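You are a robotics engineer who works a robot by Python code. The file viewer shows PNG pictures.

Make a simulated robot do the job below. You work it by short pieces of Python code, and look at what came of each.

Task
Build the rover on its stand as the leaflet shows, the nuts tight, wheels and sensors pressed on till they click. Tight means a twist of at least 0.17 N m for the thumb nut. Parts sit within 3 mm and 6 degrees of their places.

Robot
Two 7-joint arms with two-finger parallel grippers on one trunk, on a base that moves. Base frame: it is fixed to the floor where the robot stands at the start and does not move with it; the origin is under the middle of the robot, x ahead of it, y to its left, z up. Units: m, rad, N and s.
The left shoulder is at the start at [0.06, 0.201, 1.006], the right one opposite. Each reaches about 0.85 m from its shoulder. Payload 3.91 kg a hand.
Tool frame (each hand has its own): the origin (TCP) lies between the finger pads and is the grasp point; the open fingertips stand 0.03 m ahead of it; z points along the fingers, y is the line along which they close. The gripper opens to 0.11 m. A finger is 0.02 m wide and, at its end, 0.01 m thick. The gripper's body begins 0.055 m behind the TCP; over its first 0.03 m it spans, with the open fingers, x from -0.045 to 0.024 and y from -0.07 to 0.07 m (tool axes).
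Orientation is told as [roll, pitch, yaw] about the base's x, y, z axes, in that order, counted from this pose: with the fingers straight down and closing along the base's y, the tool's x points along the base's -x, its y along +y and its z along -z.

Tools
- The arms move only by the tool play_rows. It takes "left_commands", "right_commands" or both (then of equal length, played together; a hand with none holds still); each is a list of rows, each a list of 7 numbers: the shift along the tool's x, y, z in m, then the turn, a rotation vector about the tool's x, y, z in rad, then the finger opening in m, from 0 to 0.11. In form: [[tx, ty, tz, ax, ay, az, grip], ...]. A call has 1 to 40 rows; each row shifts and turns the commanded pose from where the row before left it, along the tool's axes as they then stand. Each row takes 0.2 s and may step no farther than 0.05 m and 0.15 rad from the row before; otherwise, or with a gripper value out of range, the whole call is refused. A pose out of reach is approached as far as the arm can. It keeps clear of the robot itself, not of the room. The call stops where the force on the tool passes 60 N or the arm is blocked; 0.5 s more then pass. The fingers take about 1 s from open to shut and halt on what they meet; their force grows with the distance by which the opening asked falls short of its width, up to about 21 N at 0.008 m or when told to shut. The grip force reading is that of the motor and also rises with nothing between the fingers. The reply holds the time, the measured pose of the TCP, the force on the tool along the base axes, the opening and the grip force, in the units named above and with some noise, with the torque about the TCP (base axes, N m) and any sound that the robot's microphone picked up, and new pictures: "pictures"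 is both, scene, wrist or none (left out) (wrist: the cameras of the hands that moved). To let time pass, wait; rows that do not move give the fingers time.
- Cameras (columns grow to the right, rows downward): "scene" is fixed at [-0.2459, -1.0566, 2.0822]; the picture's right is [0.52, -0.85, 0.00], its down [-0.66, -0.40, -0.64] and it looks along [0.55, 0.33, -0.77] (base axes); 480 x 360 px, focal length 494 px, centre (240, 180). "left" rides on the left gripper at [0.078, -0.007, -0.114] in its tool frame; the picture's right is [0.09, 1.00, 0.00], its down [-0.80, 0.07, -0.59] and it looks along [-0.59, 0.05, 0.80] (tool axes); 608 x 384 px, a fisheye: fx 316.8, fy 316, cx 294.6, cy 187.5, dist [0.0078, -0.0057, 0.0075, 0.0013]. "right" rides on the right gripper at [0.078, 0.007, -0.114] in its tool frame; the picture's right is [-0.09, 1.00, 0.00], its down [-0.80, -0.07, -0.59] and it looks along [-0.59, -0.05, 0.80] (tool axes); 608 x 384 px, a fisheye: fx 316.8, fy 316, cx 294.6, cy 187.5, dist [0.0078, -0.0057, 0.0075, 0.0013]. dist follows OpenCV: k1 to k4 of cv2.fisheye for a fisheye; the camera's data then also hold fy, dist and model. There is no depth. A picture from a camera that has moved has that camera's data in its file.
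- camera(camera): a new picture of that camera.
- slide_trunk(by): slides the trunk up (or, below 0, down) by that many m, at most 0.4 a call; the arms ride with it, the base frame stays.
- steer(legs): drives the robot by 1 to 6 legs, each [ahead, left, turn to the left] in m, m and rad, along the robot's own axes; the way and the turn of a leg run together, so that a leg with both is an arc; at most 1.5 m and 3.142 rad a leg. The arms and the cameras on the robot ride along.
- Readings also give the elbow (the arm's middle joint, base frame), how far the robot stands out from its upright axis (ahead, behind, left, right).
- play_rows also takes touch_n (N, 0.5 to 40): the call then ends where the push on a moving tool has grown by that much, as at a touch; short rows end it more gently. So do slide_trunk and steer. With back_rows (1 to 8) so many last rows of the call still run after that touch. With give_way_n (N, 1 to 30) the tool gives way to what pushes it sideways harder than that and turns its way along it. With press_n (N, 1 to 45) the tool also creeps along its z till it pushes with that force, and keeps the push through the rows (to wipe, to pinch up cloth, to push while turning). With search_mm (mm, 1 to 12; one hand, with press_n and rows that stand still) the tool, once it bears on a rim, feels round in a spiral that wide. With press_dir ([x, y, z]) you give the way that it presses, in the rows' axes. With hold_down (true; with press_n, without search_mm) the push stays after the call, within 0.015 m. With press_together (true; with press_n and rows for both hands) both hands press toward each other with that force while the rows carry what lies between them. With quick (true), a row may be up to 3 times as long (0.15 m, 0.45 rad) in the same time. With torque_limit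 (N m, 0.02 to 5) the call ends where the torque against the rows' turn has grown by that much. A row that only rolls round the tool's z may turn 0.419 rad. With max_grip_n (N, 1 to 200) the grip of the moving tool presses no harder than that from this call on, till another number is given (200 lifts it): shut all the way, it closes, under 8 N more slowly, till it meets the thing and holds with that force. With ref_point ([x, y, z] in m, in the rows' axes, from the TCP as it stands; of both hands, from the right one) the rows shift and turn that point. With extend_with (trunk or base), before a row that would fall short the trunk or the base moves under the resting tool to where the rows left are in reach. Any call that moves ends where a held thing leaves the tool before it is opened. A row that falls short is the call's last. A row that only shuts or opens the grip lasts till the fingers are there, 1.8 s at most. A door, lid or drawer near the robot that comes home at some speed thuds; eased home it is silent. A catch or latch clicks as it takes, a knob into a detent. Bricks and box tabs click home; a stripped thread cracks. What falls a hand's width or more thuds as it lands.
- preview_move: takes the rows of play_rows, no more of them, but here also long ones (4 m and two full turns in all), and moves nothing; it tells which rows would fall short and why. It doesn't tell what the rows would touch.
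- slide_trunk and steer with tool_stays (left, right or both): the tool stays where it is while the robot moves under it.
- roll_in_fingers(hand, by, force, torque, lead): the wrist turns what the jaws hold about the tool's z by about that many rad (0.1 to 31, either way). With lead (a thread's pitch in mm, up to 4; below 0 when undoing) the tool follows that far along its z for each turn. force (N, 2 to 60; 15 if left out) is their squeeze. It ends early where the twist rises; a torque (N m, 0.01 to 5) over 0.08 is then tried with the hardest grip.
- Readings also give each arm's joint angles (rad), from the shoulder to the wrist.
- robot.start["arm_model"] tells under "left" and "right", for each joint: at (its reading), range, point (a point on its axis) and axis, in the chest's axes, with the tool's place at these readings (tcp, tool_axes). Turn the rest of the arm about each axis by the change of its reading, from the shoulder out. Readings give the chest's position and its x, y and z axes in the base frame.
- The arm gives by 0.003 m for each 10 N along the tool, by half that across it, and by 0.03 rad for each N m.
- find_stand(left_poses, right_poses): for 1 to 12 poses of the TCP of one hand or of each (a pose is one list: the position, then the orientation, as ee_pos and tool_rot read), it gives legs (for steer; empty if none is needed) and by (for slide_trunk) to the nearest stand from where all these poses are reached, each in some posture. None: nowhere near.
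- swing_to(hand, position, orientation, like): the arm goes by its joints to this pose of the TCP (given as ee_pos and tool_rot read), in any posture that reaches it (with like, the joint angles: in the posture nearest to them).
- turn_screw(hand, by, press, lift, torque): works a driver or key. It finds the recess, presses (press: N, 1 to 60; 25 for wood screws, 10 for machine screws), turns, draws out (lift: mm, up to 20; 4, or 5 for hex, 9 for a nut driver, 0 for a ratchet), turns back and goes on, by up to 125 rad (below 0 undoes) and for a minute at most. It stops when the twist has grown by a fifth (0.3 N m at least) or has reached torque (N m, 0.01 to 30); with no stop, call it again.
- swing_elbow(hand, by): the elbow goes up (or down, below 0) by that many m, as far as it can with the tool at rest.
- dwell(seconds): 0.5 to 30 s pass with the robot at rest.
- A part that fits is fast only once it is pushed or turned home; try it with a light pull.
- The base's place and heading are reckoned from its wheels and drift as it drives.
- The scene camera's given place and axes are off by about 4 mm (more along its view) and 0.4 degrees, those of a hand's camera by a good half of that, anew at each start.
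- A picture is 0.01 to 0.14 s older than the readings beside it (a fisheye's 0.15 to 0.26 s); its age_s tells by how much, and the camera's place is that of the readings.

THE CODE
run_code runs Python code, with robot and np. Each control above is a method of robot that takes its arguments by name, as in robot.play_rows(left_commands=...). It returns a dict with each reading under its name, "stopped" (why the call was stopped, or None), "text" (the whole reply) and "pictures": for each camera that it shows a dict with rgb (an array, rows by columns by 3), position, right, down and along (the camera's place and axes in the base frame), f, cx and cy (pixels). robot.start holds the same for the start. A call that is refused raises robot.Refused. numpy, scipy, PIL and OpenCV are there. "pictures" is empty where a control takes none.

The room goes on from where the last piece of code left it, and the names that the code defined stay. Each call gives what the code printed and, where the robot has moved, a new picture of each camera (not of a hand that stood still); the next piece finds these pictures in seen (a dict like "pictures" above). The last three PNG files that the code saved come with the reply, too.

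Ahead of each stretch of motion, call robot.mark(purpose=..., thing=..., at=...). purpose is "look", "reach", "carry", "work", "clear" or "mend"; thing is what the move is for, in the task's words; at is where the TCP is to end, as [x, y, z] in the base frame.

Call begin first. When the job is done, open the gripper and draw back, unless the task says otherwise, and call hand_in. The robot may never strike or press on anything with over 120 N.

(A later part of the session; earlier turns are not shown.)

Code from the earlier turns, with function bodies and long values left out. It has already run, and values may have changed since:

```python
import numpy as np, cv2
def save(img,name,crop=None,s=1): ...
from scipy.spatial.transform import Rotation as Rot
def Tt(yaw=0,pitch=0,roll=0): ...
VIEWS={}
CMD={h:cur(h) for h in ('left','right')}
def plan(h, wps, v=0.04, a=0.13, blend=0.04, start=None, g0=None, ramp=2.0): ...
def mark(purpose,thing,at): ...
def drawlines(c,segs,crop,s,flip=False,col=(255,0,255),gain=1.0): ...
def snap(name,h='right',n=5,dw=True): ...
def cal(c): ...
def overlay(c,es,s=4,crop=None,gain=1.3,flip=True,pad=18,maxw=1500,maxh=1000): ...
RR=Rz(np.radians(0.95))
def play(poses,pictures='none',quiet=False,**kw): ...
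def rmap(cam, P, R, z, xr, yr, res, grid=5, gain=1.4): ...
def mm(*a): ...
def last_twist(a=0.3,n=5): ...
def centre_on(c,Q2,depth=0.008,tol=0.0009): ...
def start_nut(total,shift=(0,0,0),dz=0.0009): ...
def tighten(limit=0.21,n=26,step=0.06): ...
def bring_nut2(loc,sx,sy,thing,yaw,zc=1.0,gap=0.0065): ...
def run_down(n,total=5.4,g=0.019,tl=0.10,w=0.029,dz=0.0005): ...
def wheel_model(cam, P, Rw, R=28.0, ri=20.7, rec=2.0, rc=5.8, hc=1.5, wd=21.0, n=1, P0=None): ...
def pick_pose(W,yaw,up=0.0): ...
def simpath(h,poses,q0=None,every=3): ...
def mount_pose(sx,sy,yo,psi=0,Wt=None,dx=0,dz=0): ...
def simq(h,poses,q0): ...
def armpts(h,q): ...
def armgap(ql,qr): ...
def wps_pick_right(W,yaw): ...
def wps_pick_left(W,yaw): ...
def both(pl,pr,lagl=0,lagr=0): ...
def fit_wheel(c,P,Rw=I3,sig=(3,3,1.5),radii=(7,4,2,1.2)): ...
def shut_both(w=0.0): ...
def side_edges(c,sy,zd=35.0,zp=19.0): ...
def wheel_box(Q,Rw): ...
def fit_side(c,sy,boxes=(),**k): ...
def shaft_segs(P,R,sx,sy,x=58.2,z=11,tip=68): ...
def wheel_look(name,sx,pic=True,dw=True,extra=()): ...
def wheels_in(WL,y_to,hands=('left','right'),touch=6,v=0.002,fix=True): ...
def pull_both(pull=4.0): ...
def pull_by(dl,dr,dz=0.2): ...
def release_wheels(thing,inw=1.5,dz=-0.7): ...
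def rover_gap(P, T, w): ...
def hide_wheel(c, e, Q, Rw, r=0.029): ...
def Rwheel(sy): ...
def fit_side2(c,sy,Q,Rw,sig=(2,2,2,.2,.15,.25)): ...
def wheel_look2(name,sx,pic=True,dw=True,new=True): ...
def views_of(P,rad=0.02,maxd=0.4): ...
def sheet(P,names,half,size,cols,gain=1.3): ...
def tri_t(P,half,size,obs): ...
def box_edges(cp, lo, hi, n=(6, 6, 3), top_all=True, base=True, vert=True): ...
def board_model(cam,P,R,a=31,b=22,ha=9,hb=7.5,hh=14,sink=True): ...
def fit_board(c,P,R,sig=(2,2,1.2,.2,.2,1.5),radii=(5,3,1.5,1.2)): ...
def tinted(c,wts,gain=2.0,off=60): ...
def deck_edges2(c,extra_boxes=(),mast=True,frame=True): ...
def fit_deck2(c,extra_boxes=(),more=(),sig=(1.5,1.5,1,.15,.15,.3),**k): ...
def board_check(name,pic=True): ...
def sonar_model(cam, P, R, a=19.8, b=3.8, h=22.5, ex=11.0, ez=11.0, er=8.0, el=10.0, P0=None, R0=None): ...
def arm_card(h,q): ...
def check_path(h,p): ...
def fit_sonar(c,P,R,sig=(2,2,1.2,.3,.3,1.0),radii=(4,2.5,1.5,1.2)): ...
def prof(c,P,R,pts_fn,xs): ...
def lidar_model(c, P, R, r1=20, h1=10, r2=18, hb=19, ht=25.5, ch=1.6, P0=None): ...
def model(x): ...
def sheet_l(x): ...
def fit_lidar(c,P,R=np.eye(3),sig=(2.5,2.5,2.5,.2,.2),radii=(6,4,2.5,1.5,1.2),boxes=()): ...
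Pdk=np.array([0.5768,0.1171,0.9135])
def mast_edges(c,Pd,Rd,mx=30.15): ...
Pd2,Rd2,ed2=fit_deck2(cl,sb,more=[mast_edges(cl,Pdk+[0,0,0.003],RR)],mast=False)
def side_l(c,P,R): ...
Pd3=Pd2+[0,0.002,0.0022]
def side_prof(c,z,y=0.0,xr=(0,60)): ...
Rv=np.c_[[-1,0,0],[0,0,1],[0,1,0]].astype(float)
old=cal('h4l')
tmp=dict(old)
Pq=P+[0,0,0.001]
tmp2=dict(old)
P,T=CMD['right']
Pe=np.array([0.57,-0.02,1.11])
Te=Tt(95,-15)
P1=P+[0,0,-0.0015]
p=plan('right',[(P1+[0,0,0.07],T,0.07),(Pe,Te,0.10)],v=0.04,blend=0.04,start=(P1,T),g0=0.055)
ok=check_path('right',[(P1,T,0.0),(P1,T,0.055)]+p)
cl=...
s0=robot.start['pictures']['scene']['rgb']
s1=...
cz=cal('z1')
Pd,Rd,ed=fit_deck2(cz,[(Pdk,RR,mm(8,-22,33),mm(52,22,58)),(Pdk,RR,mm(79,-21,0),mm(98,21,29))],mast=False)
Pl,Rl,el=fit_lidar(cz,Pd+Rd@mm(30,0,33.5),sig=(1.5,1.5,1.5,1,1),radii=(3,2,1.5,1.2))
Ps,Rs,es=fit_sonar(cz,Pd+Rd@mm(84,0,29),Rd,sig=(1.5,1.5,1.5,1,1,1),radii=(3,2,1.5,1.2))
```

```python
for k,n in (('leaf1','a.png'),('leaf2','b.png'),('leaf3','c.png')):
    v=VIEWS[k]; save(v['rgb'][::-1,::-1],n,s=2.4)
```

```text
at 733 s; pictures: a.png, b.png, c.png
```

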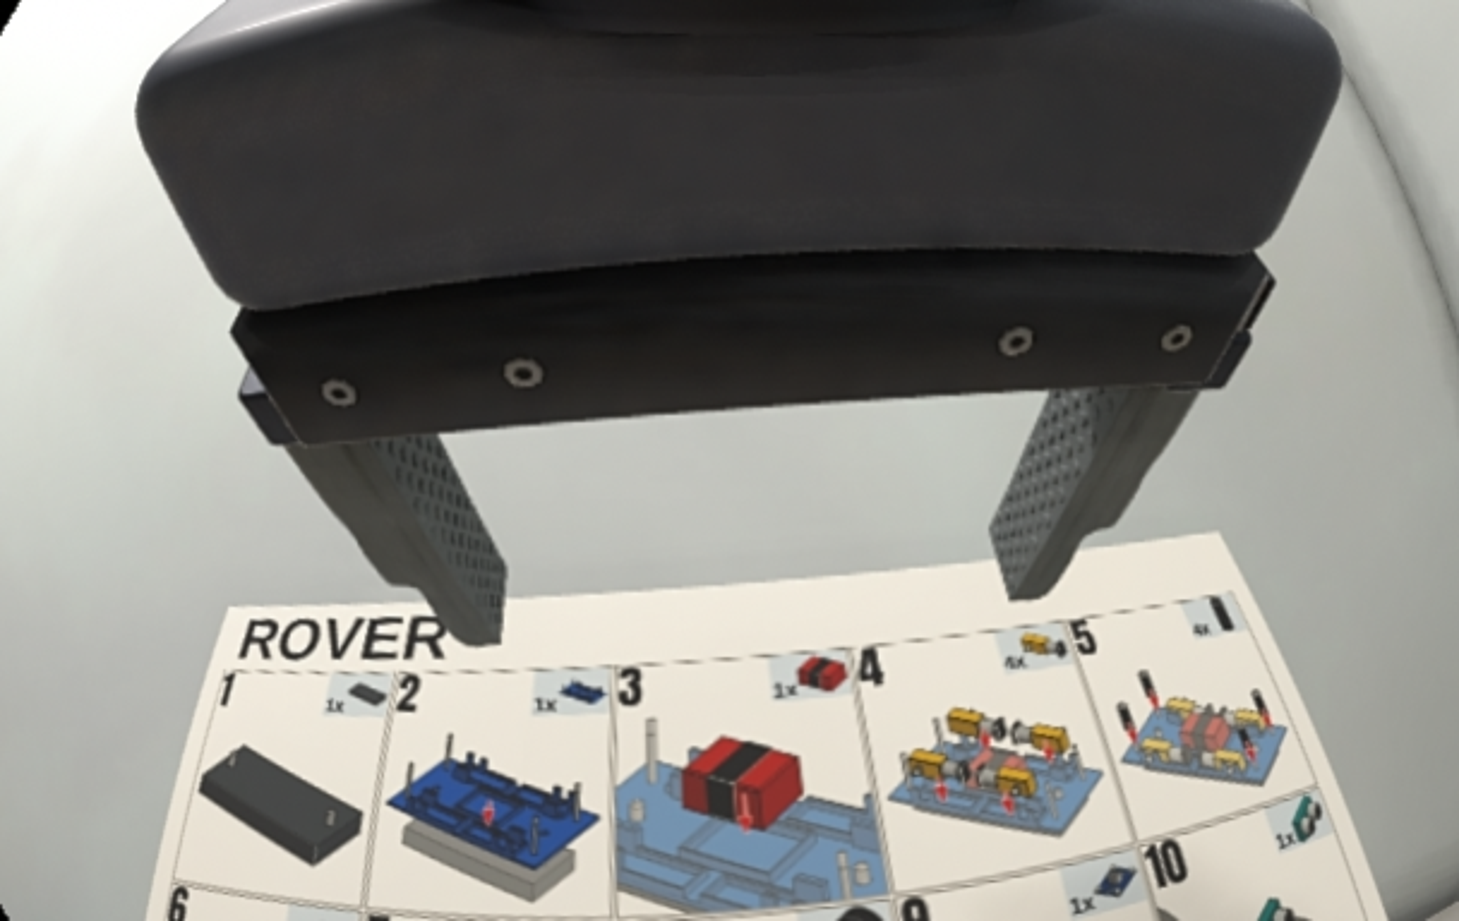

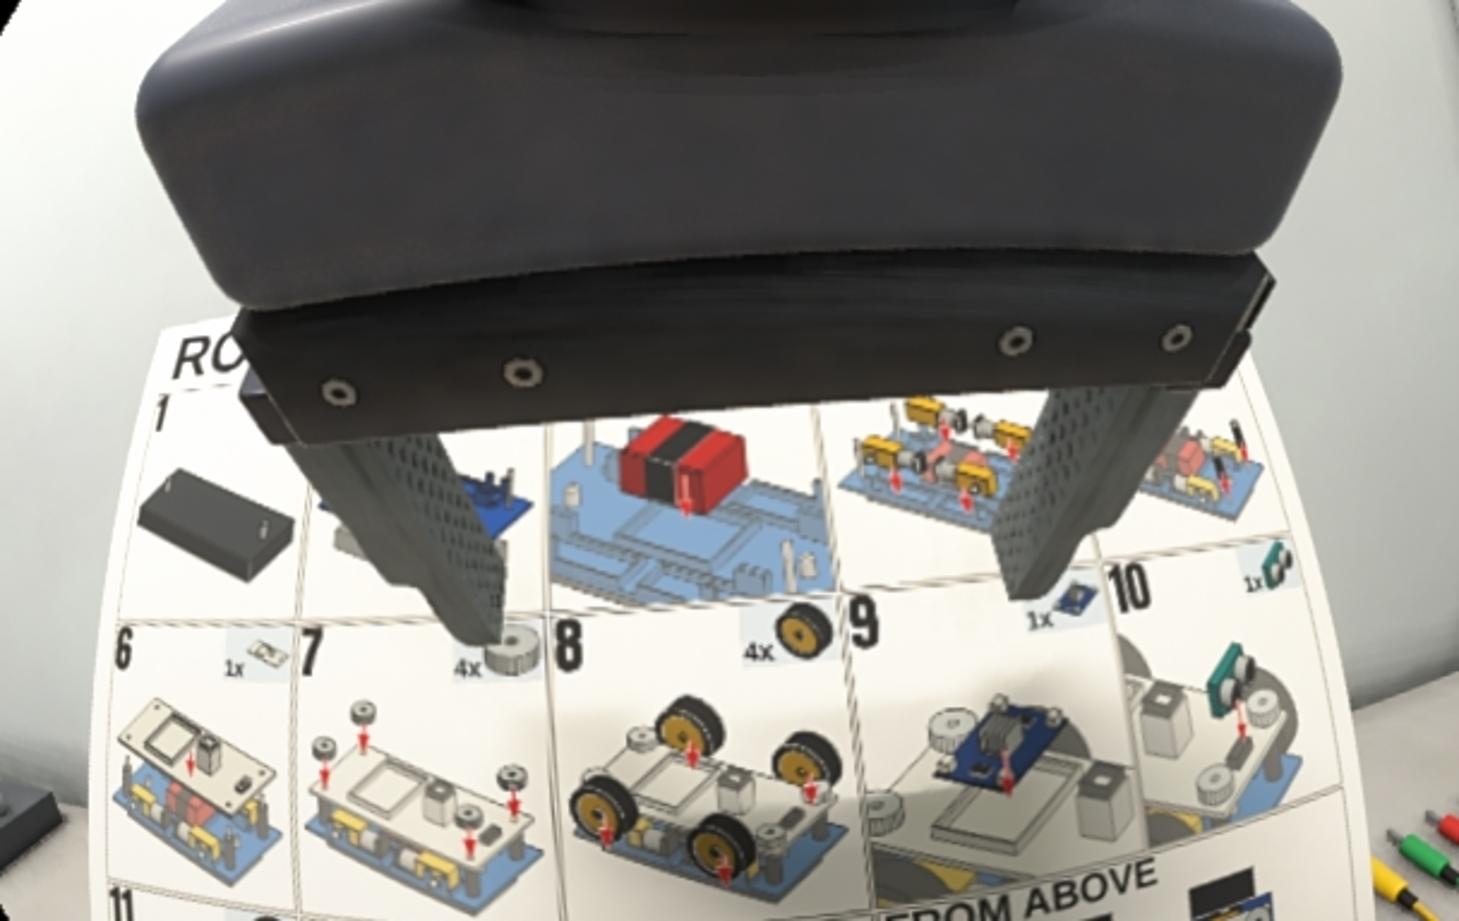

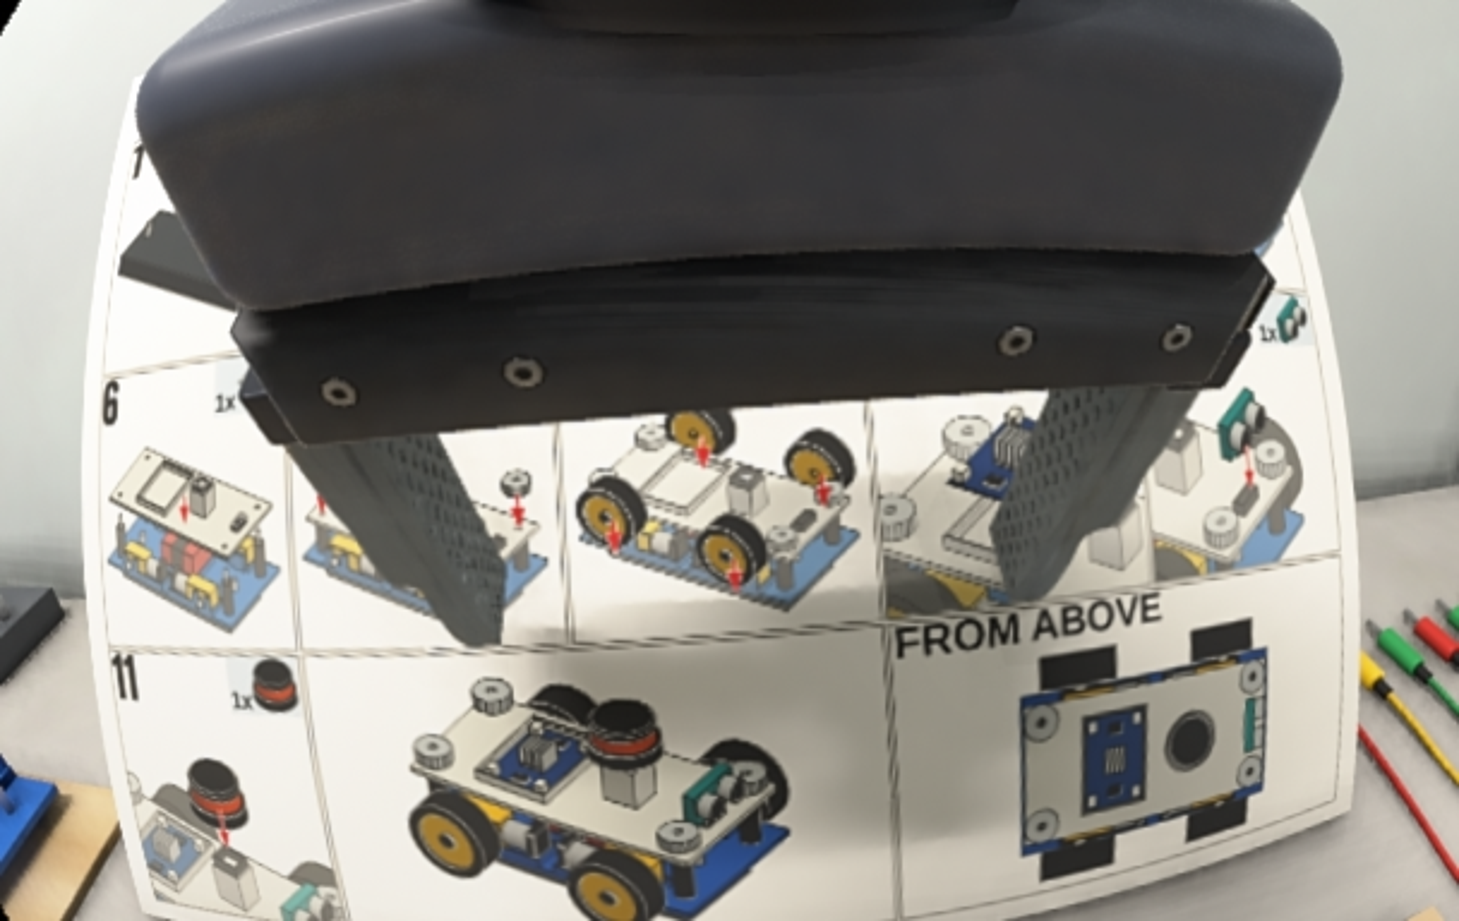

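Request:
hand_in()

```text
Handed in.
```

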